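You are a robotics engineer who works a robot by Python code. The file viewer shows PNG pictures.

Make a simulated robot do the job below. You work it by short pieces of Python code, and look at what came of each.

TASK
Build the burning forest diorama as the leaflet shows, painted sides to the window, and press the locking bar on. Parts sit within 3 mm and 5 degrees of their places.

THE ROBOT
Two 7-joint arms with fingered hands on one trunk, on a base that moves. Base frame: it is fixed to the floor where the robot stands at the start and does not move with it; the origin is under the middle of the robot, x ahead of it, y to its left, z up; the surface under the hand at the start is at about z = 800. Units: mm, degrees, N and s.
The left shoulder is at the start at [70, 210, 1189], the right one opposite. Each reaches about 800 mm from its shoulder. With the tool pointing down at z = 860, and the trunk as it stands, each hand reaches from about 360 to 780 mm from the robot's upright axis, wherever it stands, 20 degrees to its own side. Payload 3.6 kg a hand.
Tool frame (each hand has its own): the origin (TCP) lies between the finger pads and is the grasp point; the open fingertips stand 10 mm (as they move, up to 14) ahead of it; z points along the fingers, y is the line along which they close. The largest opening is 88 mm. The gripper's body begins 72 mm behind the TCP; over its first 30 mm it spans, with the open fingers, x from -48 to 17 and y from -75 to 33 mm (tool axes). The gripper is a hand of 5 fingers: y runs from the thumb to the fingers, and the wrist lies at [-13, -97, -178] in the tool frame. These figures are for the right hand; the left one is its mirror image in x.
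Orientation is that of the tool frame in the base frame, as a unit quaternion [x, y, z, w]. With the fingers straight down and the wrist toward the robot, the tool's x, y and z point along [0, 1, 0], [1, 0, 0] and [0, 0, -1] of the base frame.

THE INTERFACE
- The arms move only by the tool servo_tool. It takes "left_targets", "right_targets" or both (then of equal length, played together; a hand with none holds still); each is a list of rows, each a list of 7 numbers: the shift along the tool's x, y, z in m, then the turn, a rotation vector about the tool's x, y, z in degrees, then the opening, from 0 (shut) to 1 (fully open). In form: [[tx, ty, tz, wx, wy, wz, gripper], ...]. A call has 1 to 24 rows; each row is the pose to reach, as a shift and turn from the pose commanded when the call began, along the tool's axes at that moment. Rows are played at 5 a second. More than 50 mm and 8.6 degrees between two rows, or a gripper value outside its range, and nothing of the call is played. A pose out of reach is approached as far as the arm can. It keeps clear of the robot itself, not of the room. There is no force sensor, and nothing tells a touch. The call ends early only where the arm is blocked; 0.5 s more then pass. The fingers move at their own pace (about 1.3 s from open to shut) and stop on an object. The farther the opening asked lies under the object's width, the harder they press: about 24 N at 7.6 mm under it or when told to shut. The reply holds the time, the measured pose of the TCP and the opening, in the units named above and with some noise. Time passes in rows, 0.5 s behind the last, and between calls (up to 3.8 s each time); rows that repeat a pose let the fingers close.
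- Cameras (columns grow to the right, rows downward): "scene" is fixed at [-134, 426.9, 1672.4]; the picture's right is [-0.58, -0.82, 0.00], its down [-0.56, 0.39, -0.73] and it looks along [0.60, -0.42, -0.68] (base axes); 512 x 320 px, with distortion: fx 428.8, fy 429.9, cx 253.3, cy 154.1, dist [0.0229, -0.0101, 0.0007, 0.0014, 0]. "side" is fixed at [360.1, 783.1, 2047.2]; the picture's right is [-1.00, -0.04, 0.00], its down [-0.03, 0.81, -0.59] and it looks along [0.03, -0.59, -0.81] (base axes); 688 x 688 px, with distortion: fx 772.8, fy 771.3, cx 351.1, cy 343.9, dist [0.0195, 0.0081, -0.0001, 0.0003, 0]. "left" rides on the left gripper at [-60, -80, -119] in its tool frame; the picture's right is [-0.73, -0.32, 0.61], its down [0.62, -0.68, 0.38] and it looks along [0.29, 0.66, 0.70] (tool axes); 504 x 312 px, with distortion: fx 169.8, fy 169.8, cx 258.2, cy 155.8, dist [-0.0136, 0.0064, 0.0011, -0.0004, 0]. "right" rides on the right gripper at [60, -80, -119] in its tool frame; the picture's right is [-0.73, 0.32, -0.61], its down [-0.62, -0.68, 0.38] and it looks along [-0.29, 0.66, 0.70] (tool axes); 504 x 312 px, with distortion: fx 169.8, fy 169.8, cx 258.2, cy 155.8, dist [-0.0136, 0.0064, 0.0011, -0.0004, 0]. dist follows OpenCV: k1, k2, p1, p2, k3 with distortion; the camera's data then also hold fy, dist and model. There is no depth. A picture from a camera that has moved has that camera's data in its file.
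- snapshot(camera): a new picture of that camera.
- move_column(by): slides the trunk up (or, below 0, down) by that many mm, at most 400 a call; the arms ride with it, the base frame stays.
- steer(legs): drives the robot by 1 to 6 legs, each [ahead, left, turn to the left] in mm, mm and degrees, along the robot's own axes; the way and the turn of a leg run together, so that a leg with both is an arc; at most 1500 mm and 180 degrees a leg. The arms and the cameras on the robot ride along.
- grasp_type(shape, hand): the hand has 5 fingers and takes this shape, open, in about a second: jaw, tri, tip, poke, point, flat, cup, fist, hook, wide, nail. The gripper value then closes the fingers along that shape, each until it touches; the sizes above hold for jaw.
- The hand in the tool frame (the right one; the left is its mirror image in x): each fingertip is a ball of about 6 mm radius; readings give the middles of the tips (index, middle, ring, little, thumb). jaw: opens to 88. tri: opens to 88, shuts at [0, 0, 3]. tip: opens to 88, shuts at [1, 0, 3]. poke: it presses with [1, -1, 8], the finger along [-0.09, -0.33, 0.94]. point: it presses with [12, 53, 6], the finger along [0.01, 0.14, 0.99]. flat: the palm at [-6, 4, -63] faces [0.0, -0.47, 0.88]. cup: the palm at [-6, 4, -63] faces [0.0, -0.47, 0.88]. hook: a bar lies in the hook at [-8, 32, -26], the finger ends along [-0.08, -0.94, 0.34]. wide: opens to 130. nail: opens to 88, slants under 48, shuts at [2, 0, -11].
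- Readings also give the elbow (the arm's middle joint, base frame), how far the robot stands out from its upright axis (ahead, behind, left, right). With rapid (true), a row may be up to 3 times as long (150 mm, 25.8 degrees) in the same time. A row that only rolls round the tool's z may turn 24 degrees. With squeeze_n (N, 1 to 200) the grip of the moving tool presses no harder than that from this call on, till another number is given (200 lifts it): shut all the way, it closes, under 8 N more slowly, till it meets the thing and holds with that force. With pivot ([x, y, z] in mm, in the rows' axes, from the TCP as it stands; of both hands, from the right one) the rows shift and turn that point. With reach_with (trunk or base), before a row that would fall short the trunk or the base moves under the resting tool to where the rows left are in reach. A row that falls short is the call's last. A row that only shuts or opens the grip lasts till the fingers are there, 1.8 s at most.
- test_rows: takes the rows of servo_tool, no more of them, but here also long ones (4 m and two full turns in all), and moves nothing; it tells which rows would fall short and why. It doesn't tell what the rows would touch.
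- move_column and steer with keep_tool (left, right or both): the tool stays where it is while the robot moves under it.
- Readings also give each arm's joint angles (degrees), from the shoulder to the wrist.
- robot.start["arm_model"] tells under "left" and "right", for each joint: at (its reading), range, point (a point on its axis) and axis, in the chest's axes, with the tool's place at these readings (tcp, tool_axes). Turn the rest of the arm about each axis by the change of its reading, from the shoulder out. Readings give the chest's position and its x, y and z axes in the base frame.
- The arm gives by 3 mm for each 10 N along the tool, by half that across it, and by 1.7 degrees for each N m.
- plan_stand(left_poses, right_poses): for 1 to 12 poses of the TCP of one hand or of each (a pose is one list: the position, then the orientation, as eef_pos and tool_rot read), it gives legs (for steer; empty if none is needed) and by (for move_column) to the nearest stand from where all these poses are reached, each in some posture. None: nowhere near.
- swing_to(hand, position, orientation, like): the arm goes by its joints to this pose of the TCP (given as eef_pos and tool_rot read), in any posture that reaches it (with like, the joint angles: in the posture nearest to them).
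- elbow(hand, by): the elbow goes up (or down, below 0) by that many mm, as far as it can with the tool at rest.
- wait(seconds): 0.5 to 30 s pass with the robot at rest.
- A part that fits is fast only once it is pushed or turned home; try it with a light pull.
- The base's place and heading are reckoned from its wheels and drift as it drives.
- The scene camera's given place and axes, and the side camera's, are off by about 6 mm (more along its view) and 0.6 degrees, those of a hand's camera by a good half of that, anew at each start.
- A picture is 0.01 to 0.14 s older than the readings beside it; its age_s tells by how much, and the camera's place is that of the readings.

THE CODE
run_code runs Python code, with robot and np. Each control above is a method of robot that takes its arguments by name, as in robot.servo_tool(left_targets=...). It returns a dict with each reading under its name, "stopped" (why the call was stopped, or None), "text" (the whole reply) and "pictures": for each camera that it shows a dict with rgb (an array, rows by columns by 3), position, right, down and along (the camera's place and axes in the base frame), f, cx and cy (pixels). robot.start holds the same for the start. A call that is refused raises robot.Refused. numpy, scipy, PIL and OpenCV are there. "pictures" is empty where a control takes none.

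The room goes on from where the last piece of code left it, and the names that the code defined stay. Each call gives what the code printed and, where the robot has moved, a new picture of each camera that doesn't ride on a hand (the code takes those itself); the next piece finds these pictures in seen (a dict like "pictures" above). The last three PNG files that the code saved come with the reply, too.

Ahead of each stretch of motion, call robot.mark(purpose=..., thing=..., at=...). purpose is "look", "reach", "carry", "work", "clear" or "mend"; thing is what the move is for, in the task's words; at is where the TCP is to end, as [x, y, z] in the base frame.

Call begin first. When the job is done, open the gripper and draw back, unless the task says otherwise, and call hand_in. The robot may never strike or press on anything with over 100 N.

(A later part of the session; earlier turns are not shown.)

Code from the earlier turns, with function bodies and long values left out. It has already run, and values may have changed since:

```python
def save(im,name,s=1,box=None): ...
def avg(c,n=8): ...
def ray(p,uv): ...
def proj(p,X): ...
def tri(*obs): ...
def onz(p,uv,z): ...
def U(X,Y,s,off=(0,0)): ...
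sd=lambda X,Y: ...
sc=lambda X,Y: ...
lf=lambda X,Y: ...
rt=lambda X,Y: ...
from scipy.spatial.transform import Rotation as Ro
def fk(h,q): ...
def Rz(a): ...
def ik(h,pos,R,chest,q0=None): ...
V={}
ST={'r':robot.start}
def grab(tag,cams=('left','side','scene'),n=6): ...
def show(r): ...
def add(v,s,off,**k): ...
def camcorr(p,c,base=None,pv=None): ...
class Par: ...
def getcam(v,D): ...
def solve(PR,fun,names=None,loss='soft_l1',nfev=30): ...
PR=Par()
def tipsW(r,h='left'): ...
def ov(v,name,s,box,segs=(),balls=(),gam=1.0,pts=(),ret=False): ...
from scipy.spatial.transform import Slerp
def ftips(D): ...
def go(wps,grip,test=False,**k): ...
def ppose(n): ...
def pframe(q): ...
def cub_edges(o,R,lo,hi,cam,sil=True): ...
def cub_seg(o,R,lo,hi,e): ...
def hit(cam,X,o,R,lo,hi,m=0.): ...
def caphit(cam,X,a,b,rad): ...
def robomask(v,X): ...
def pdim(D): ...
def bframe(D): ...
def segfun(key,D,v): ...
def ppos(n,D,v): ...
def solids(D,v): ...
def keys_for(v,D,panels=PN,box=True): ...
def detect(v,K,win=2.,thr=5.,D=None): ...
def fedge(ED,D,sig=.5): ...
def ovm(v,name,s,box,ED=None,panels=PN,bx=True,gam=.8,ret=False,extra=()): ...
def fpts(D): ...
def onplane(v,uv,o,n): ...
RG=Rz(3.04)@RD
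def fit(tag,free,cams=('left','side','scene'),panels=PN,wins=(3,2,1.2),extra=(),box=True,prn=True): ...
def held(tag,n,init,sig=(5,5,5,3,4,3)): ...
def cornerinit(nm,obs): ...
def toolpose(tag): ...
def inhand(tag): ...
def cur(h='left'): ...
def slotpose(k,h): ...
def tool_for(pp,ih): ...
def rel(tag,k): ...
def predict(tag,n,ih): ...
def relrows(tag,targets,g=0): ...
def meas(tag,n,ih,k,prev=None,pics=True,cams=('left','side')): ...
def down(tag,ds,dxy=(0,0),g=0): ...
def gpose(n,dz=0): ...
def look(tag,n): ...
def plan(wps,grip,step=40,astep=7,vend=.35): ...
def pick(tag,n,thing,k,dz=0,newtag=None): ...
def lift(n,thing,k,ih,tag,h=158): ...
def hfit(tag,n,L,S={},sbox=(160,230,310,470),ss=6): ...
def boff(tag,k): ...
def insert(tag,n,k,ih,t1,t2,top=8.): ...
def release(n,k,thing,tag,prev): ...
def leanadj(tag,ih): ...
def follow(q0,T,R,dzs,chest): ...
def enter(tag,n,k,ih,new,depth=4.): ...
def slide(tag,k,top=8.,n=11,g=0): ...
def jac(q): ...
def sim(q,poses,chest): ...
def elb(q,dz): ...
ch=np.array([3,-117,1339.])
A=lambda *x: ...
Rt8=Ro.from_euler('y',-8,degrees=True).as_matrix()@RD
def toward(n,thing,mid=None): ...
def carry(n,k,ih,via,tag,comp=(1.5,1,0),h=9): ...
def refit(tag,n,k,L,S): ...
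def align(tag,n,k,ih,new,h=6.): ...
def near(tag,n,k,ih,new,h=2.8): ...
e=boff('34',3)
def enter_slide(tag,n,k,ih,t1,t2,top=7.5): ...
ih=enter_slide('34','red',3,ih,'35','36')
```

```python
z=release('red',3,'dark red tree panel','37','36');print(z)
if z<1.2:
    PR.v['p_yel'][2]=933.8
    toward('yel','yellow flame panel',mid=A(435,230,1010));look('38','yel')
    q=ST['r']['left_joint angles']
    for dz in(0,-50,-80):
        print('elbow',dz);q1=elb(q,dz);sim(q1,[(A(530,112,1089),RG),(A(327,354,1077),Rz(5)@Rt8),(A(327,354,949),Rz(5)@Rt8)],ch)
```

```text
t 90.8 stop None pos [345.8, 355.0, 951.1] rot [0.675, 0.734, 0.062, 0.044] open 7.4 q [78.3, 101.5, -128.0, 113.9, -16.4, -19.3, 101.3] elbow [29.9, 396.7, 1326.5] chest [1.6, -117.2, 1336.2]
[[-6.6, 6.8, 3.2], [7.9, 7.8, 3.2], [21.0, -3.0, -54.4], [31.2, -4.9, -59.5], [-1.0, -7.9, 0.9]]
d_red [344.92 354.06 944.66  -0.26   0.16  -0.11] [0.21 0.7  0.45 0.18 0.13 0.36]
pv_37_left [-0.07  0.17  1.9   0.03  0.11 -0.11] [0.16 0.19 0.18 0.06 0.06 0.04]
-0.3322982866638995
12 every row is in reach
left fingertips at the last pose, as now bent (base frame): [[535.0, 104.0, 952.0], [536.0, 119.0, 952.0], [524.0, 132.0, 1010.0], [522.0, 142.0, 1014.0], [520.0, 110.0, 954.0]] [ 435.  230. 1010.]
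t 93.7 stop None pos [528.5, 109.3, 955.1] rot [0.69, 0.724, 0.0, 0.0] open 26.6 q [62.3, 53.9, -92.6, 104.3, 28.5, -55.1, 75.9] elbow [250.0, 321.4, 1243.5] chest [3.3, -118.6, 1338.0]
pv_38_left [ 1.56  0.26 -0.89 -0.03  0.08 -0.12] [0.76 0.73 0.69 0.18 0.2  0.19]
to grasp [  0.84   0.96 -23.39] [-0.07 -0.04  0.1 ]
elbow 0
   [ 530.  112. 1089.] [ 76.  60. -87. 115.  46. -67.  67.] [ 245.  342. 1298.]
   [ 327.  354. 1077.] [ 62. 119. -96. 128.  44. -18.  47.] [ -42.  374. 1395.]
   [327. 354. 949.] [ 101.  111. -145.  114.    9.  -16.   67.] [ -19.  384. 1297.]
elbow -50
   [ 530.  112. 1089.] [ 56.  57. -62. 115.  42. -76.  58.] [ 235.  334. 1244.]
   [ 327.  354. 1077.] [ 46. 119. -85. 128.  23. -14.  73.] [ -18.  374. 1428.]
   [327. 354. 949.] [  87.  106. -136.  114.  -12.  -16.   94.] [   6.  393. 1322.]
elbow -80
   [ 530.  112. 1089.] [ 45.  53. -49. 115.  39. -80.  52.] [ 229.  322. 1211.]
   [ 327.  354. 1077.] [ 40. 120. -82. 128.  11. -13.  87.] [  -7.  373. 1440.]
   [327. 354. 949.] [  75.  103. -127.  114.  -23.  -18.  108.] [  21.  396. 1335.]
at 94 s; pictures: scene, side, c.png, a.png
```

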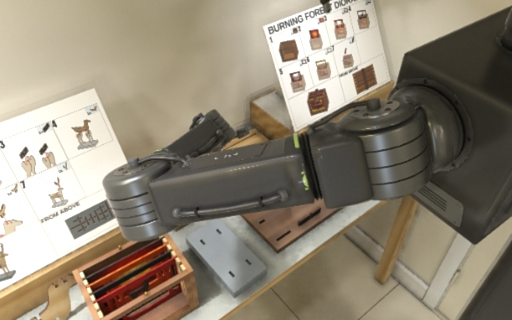

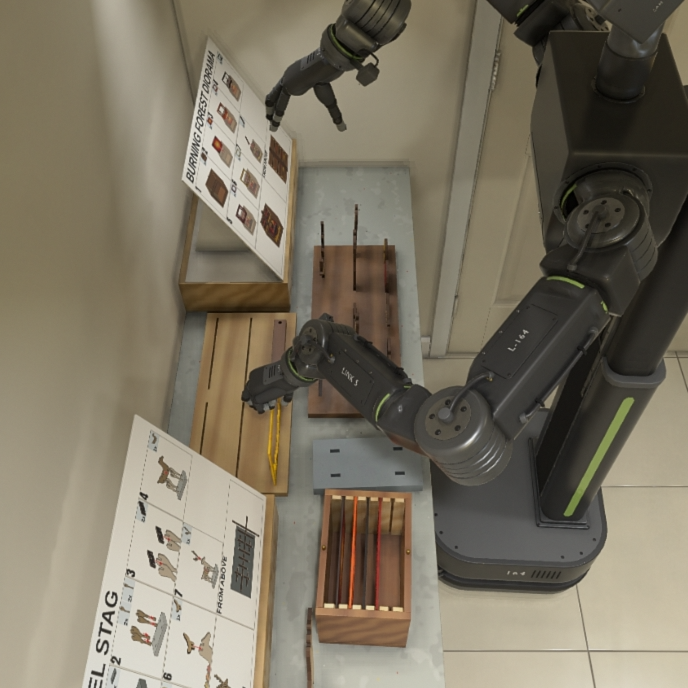

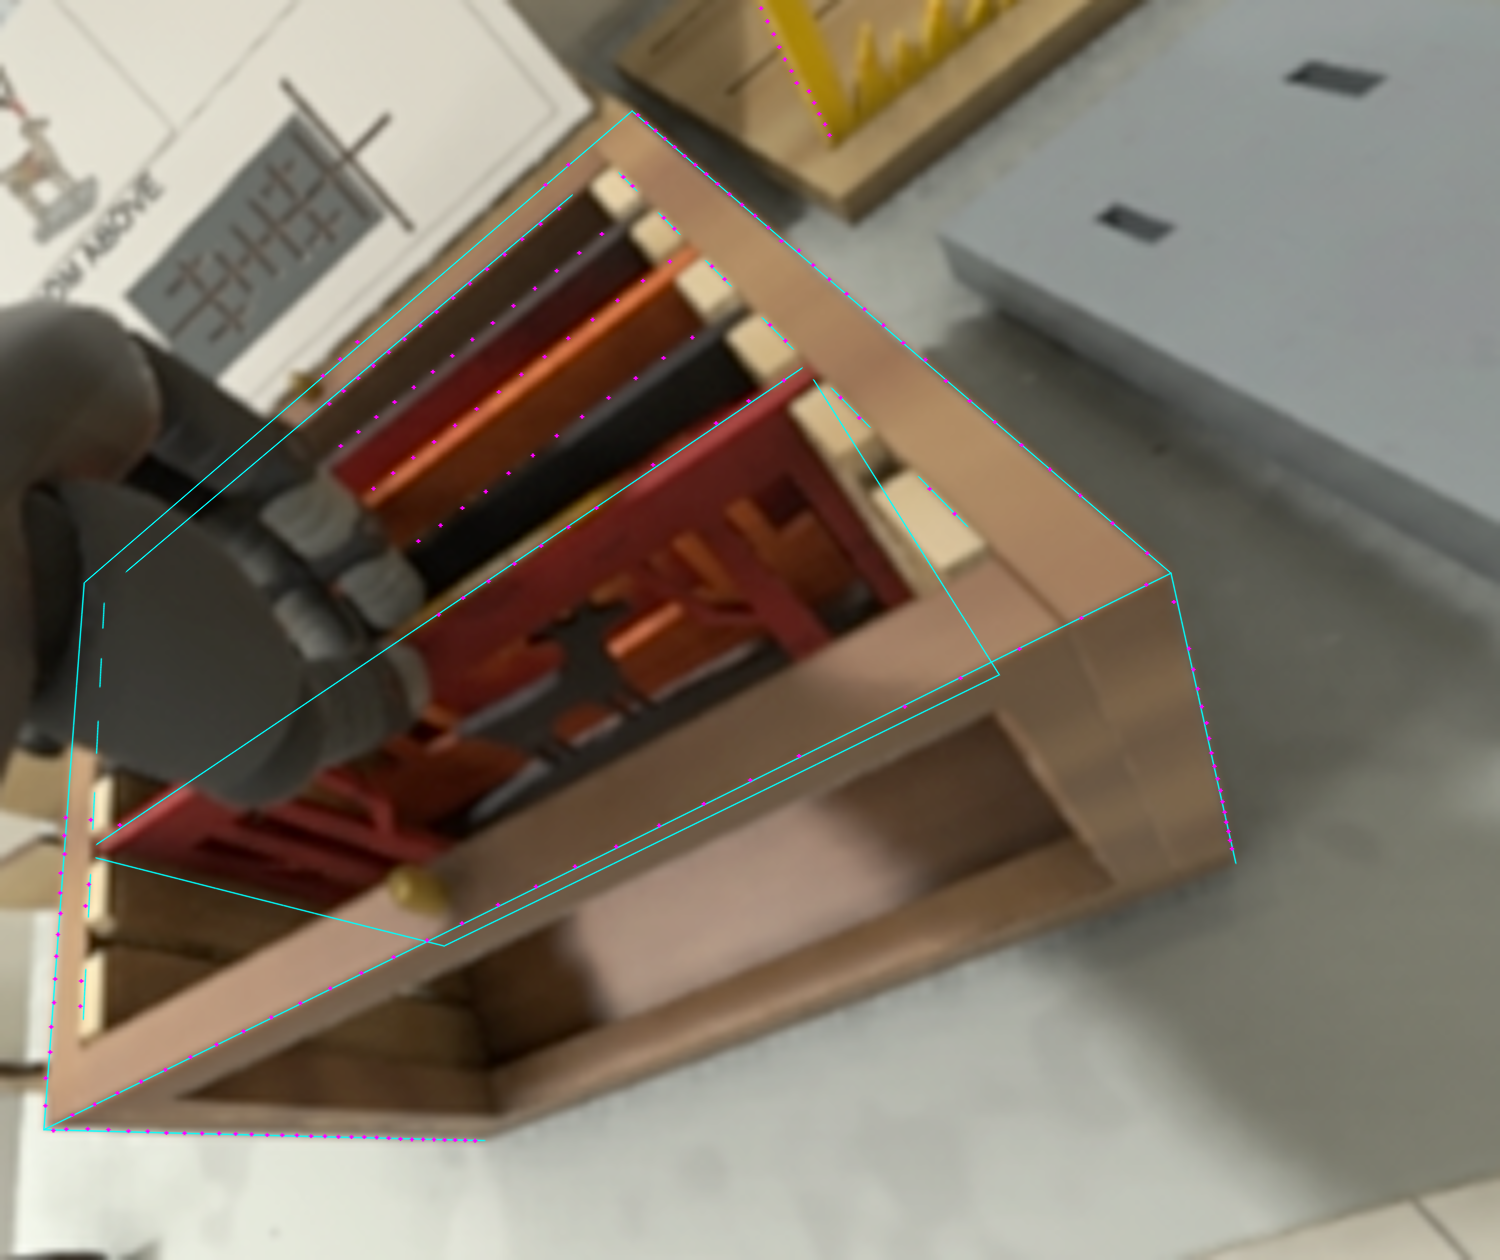

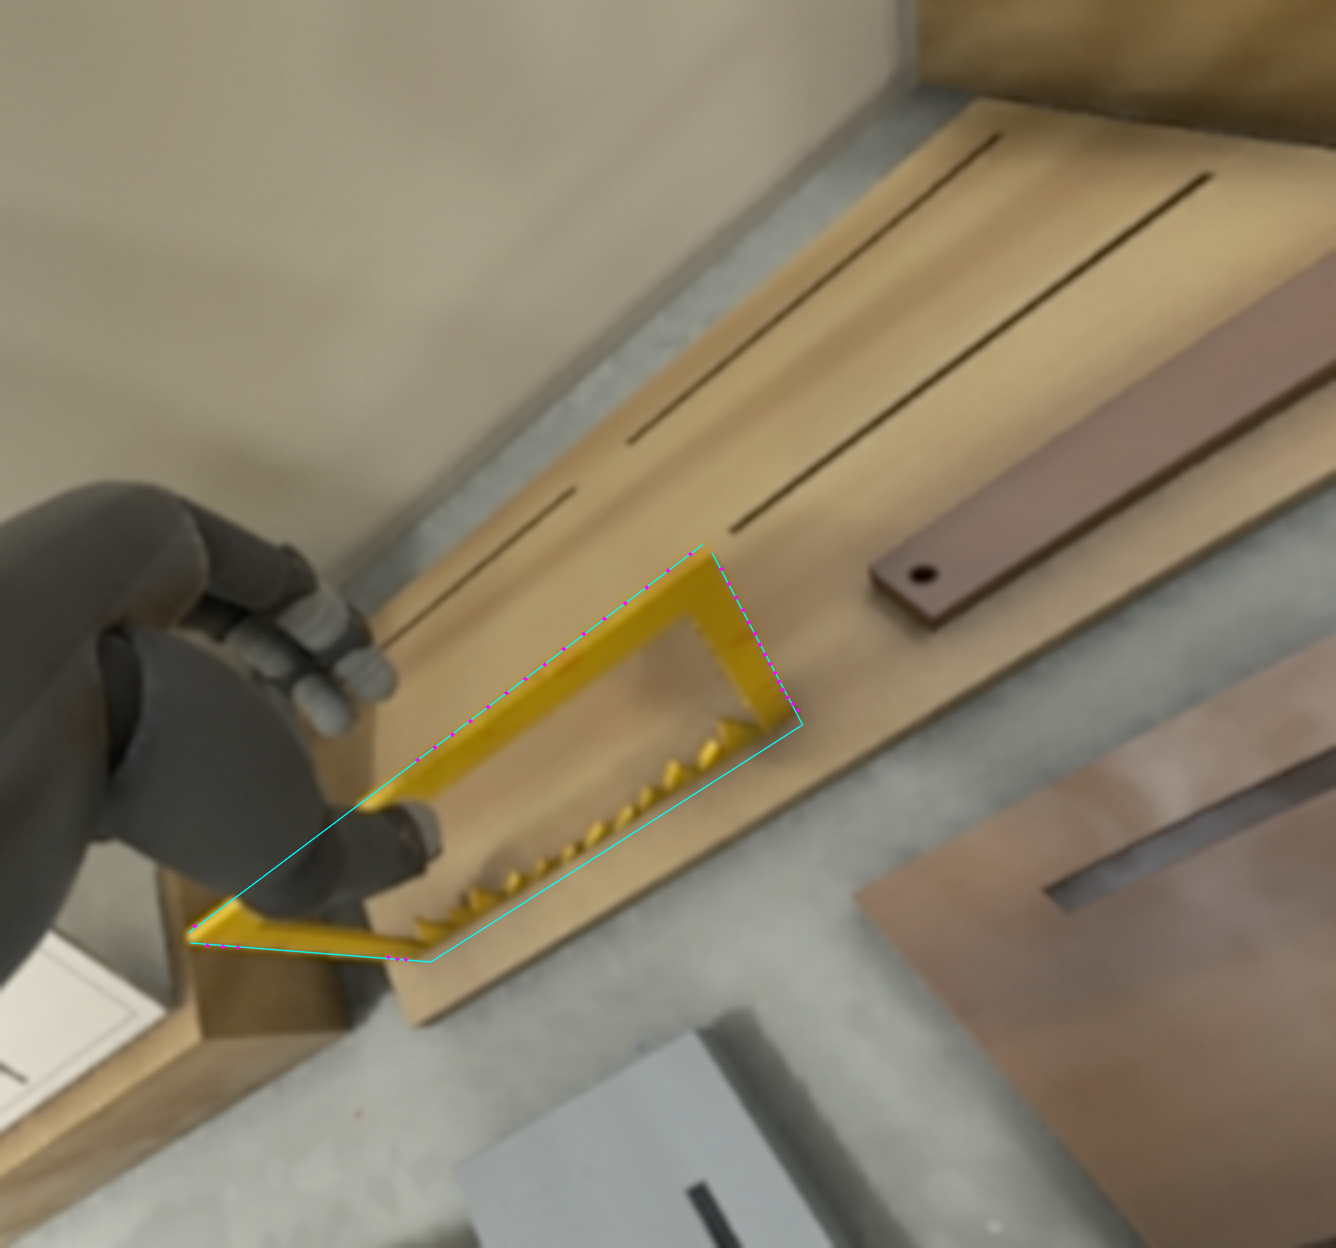

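```python
T,R=toolpose('34')
sg=[(T+R@[0,y,-60],T+R@[0,y,10]) for y in range(-50,10,10)]+[(T+R@[0,-50,z],T+R@[0,0,z]) for z in range(-60,11,10)]
ov('34_left','a.png',12,(185,140,295,235),segs=sg,gam=.5)
T,R=toolpose('21')
sg=[(T+R@[0,y,-60],T+R@[0,y,10]) for y in range(-50,50,10)]+[(T+R@[0,-50,z],T+R@[0,40,z]) for z in range(-60,11,10)]
ov('21_side','b.png',20,(195,215,260,275),segs=sg,gam=.5)
```

```text
at 94 s; pictures: a.png, b.png
```

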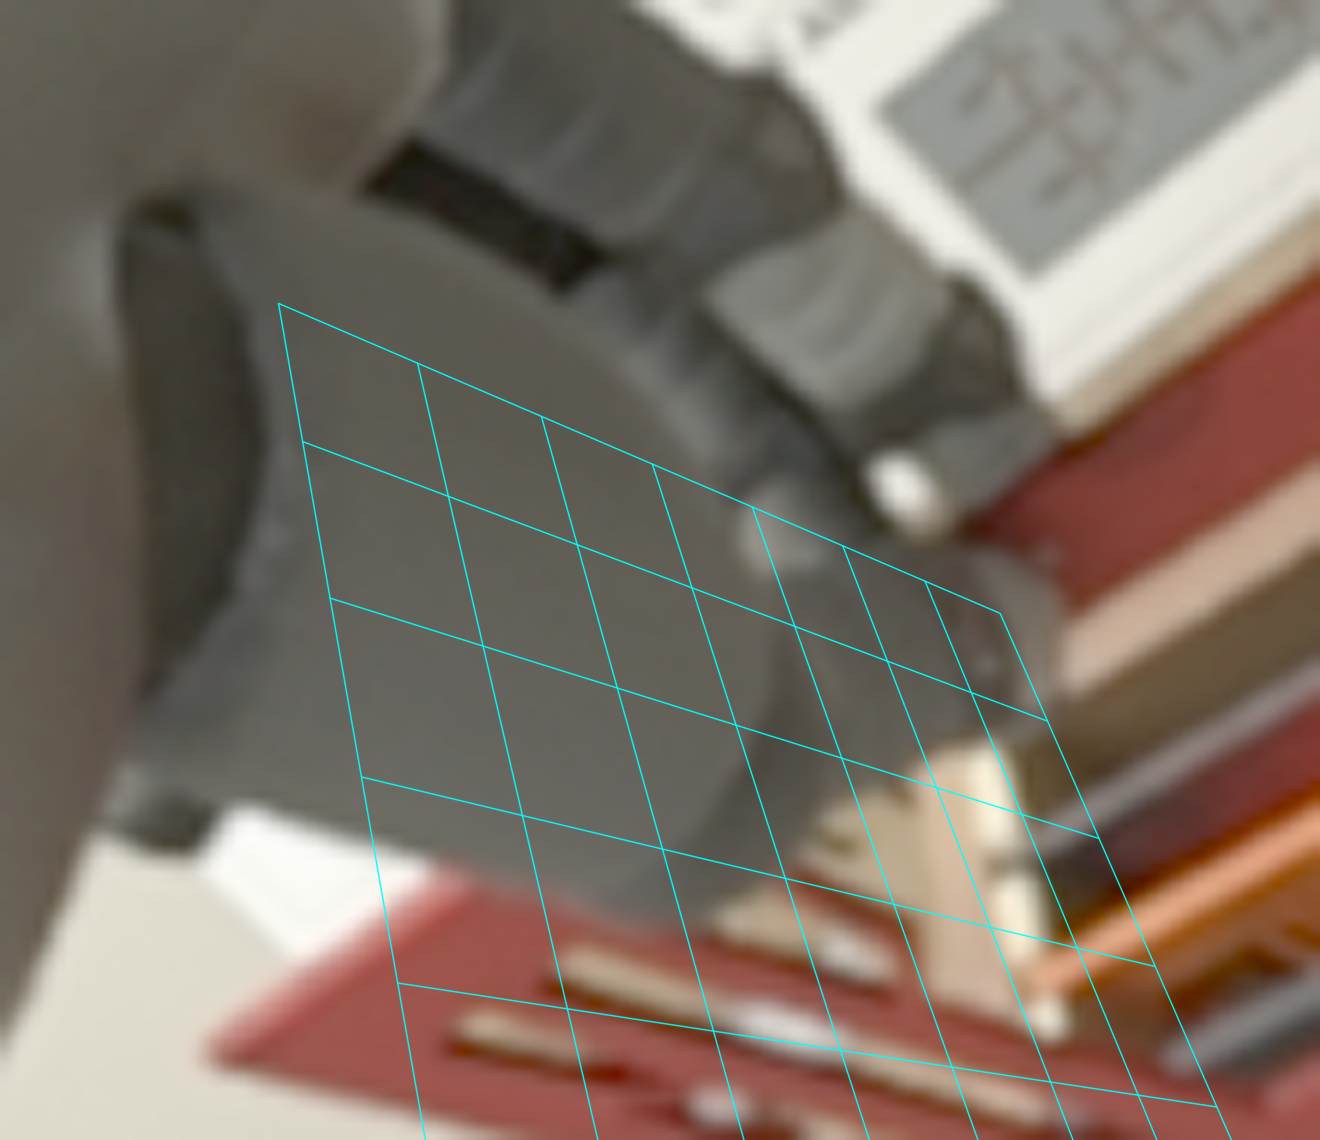

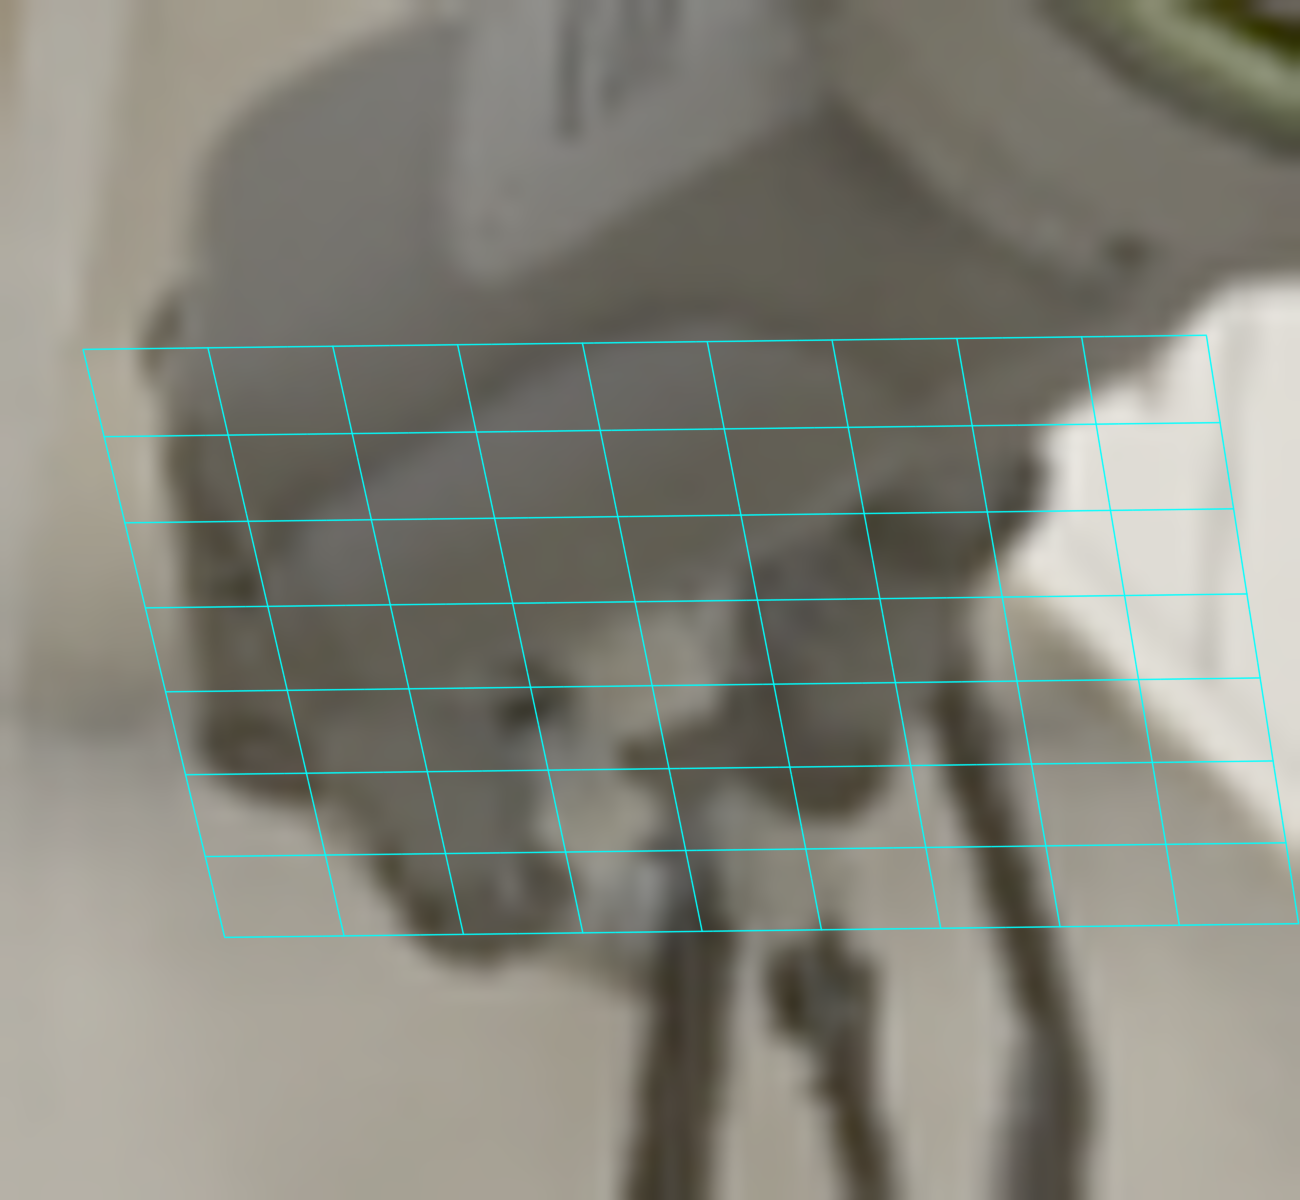

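```python
ih=pick('38','yel','yellow flame panel',4,0,'39')
if -5.8<ih[0][2]<-1.5: lift('yel','yellow flame panel',4,ih,'40',160)
save(V['40_side'],'b.png',6,(200,300,350,500))
```

```text
t 94.8 stop None pos [529.2, 111.4, 931.6] rot [0.69, 0.724, 0.001, 0.0] open 26.6 q [59.7, 52.4, -92.7, 100.8, 25.9, -52.7, 76.9] elbow [252.6, 318.3, 1230.9] chest [3.1, -118.7, 1338.0]
t 97.1 stop None pos [529.4, 111.4, 931.4] rot [0.69, 0.724, 0.002, 0.0] open 0.0 q [59.6, 52.4, -92.7, 100.8, 25.8, -52.6, 76.9] elbow [249.6, 318.1, 1231.0] chest [3.3, -118.7, 1338.0]
[[-5.7, 3.5, 1.6], [6.8, 1.9, 3.0], [21.5, -5.8, -52.0], [29.9, -6.6, -57.1], [0.1, -7.0, 0.9]]
h_39 [527.49 112.03 933.91   3.17  -1.38  -0.23] [0.4  0.83 0.48 0.3  0.3  0.24]
pv_39_left [ 0.87 -0.02 -1.72  0.09 -0.03 -0.04] [0.8  0.94 0.69 0.22 0.26 0.25]
tool [530.9 112.5 929.2] [ 2.77 -0.2   0.02] in hand [-0.26 -3.43 -4.67] [ 0.39 -1.18 -0.24]
t 99.5 stop None pos [531.4, 112.7, 1090.6] rot [0.69, 0.724, 0.0, 0.0] open 0.0 q [75.5, 60.1, -86.1, 115.7, 45.7, -67.8, 66.8] elbow [242.6, 342.2, 1299.5] chest [4.3, -117.4, 1340.6]
[[-6.2, 3.3, 3.4], [8.1, 1.4, 2.3], [20.9, -2.8, -55.5], [31.3, -3.5, -59.2], [-1.5, -6.7, 0.7]]
at 99 s; pictures: scene, side, c.png, a.png, b.png
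```

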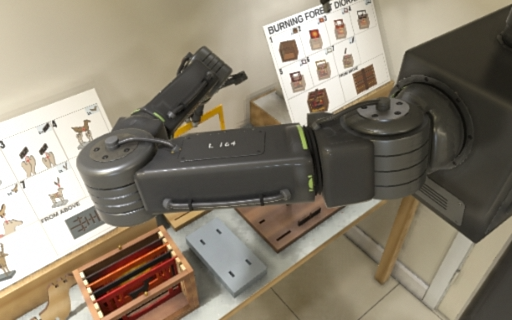

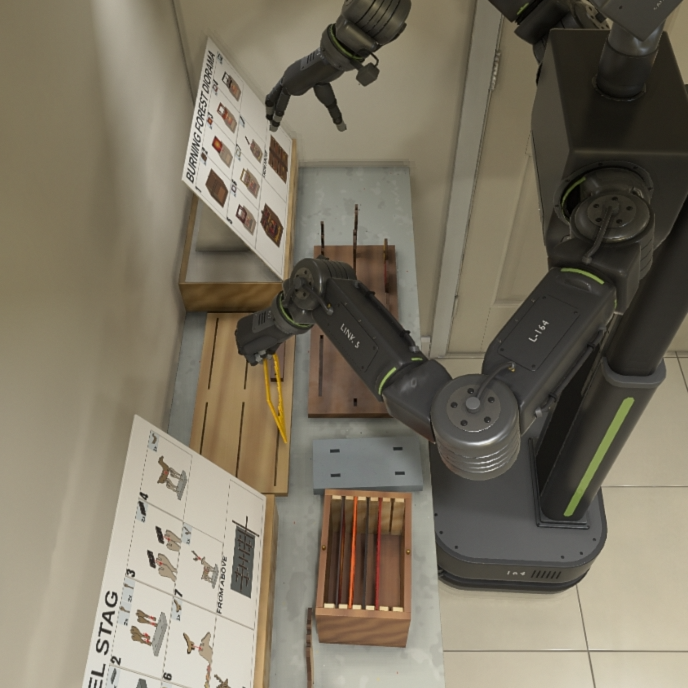

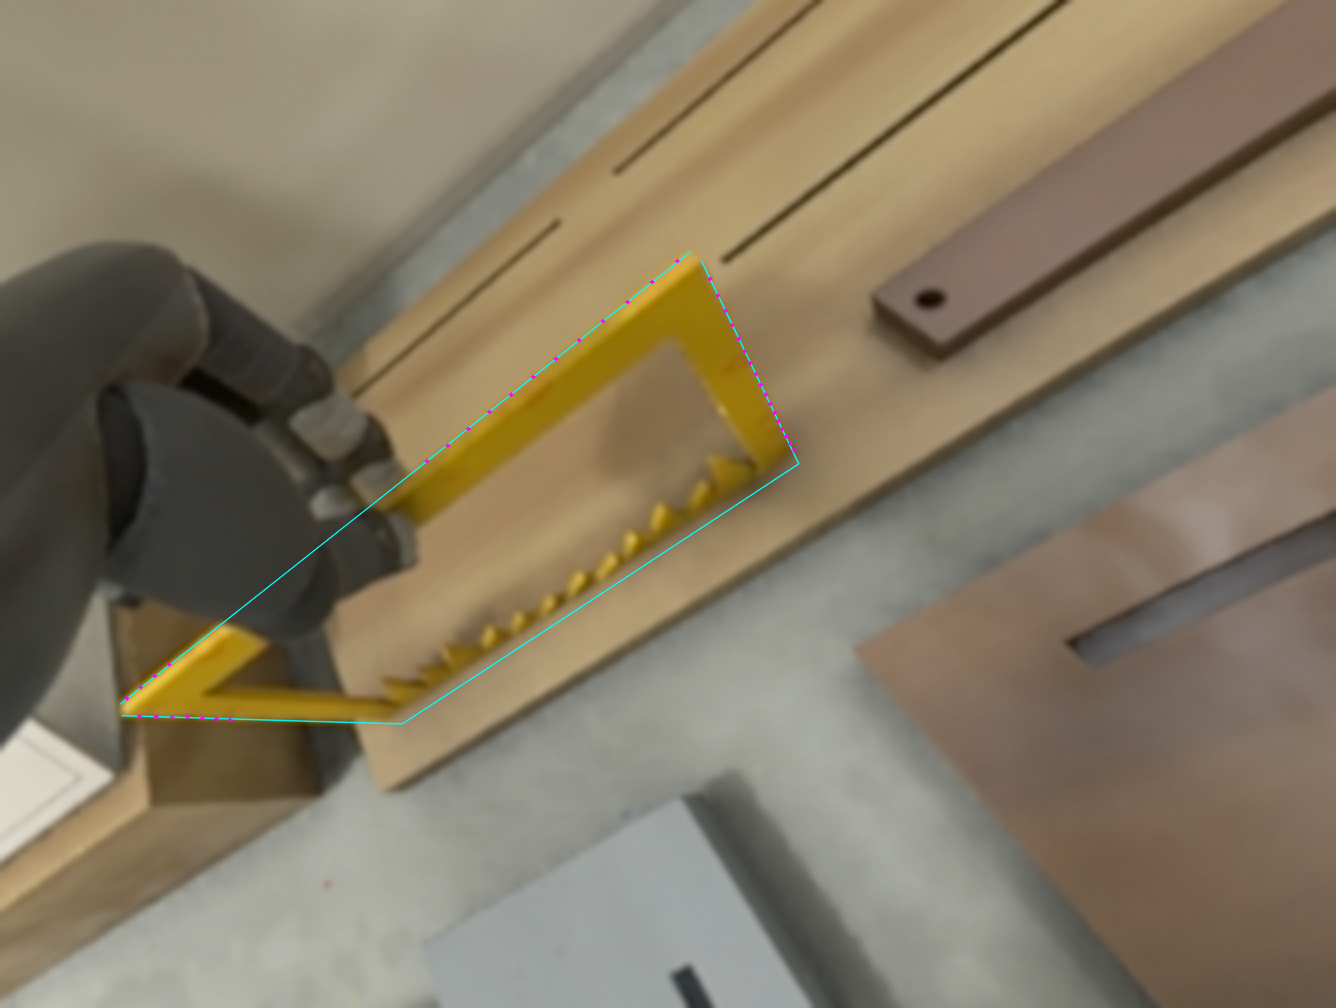

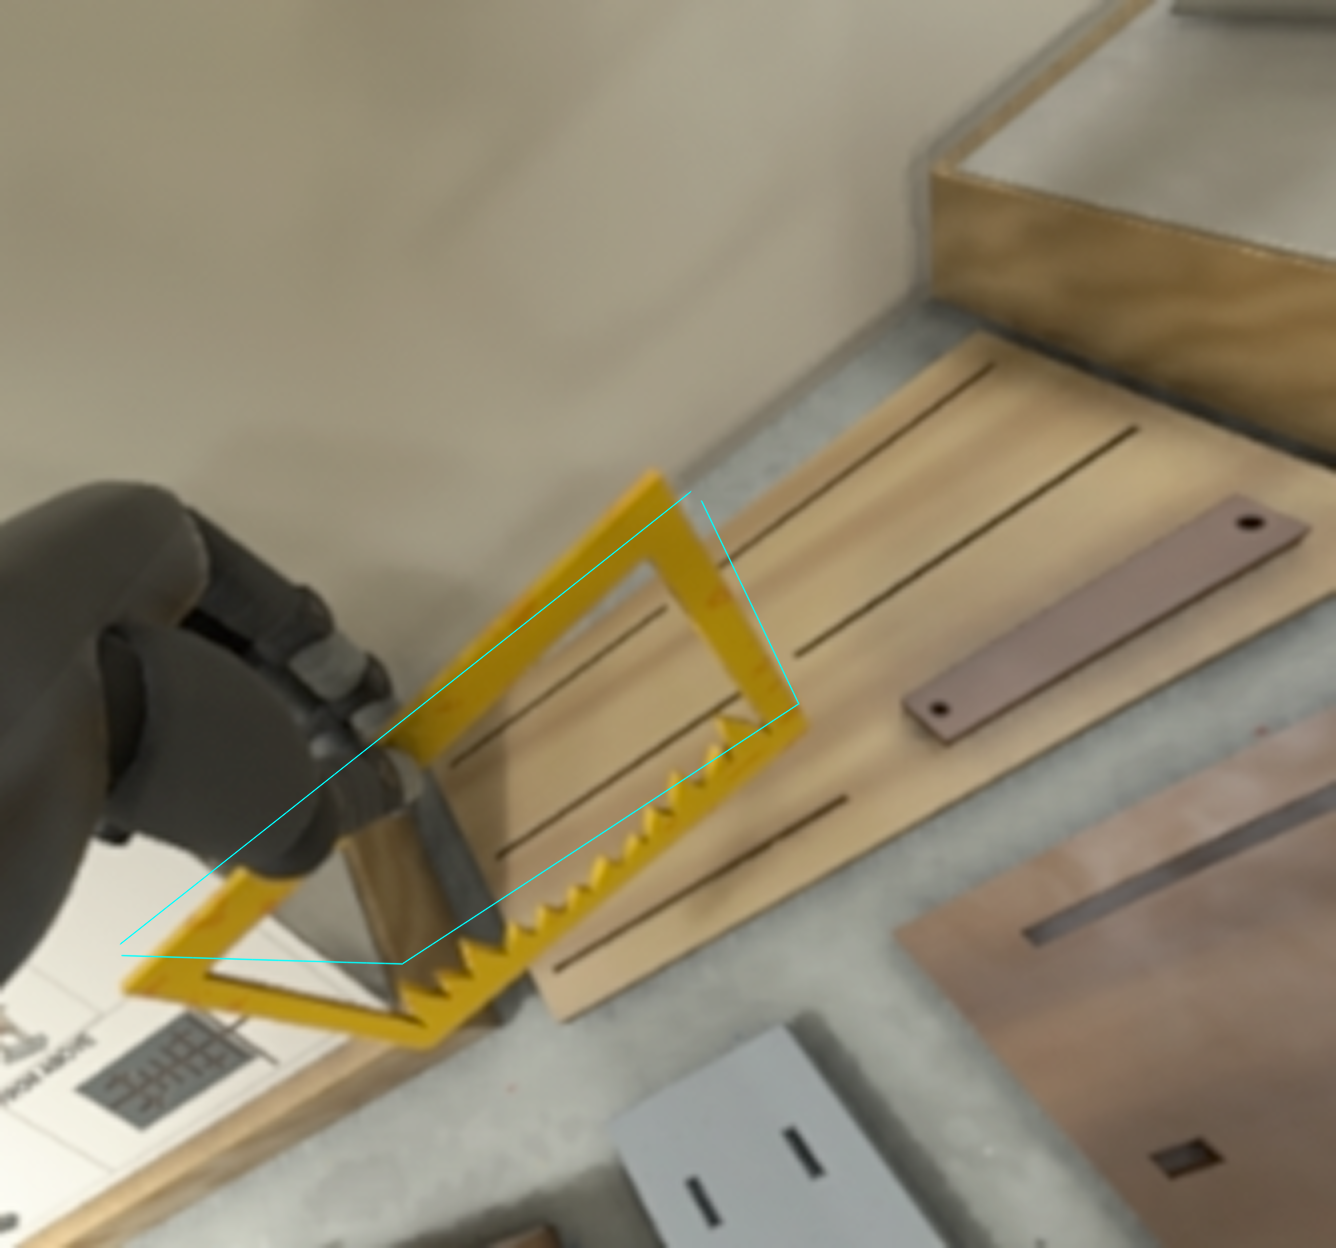

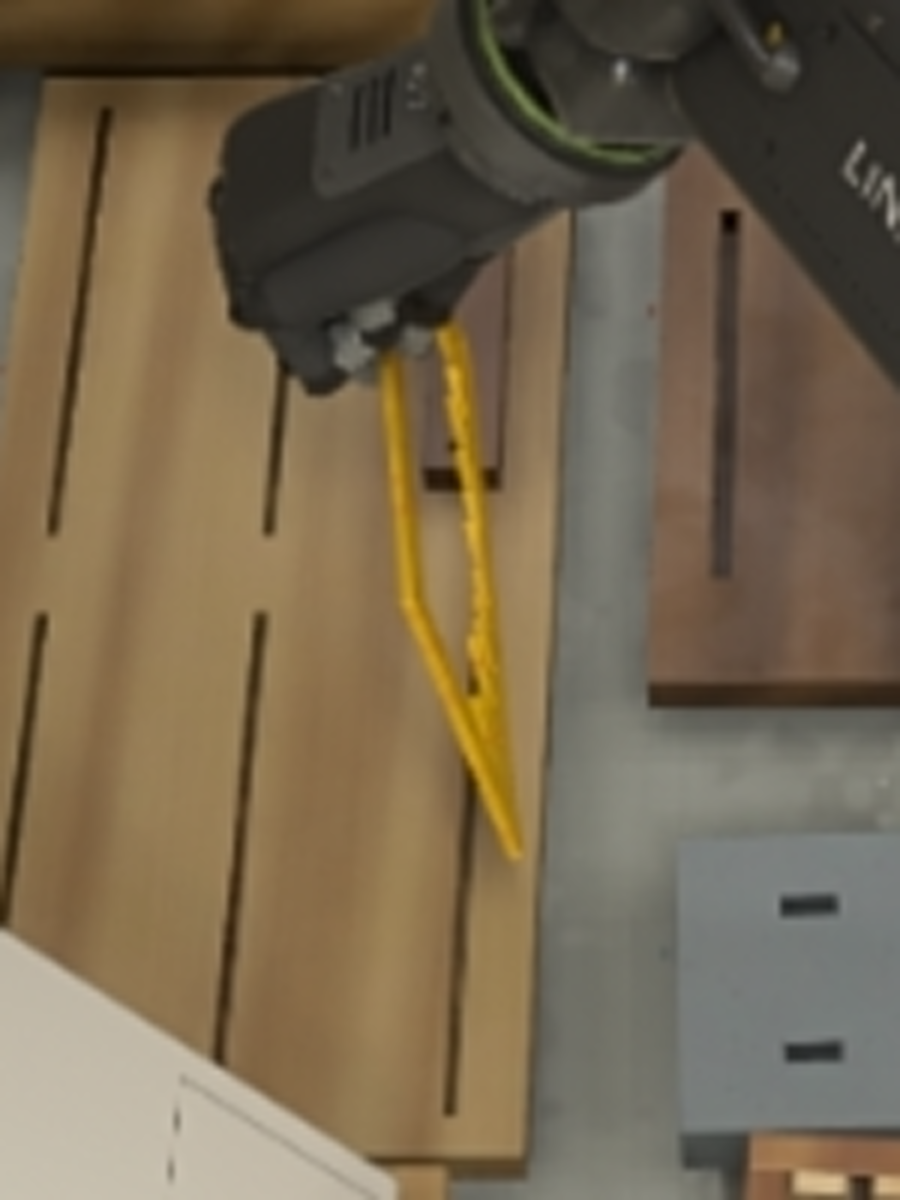

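```python
ih=hfit('40','yel',dict(TR=(655,470),BR=(808,727),BL=(425,1050),TL=(123,990)),dict(TL=(408,603),BL=(517,858)),sbox=(200,300,350,500))
ovm('40_left','c.png',4,(170,0,504,312),panels=['yel'],bx=False)
ih=carry('yel',4,leanadj('40',ih),(425,215,1099),'41',(0,.5,0),h=10)
```

```text
[ 529.8  112.3 1094.6   11.6    7.9    1.7] [168.90048859 128.28373508   2.95      ]
h_40 [ 528.8   112.93 1093.92   11.32    7.55    1.53] [0.36 0.74 1.41 0.19 0.13 0.34]
pv_40_left [-1.37  0.3  -0.32  0.06 -0.02  0.04] [0.68 0.87 1.3  0.27 0.16 0.19]
tool [ 530.7  113.5 1090.6] [ 2.94 -0.15  0.02] in hand [-0.48 -1.91 -3.34] [8.37 7.71 1.54]
13 every row is in reach
left fingertips at the last pose, as now bent (base frame): [[329.0, 348.0, 1079.0], [329.0, 362.0, 1078.0], [318.0, 377.0, 1135.0], [318.0, 387.0, 1139.0], [320.0, 354.0, 1079.0]]
t 102.7 stop None pos [326.2, 352.6, 1081.8] rot [0.755, 0.651, 0.049, 0.062] open 0.0 q [58.0, 119.9, -92.1, 123.4, 104.7, -10.6, -20.6] elbow [-37.0, 371.1, 1406.2] chest [1.4, -118.2, 1338.3]
[[-8.2, 3.3, 1.3], [8.0, 2.8, 2.4], [20.9, -2.8, -55.5], [31.3, -3.5, -59.2], [1.4, -6.4, 1.1]]
h_41 [ 325.69  352.17 1083.45    0.23   -0.35    0.41] [0.39 0.59 0.48 0.28 0.15 0.34]
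pv_41_left [-0.56  0.59 -0.08  0.2   0.16 -0.08] [0.4  0.75 0.33 0.14 0.08 0.09]
tool [ 326.9  352.5 1081.2] [-8.54 -9.04 -0.29] in hand [-0.55 -0.78 -2.38] [8.91 8.54 2.09]
BL [-0.39 -1.03 10.79]  BR [ 0.96 -1.02  9.57]  Bmid [ 0.29 -1.03 10.18]  Tmid [ -0.48  -1.96 138.46]
at 103 s; pictures: scene, side, c.png, a.png, b.png
```

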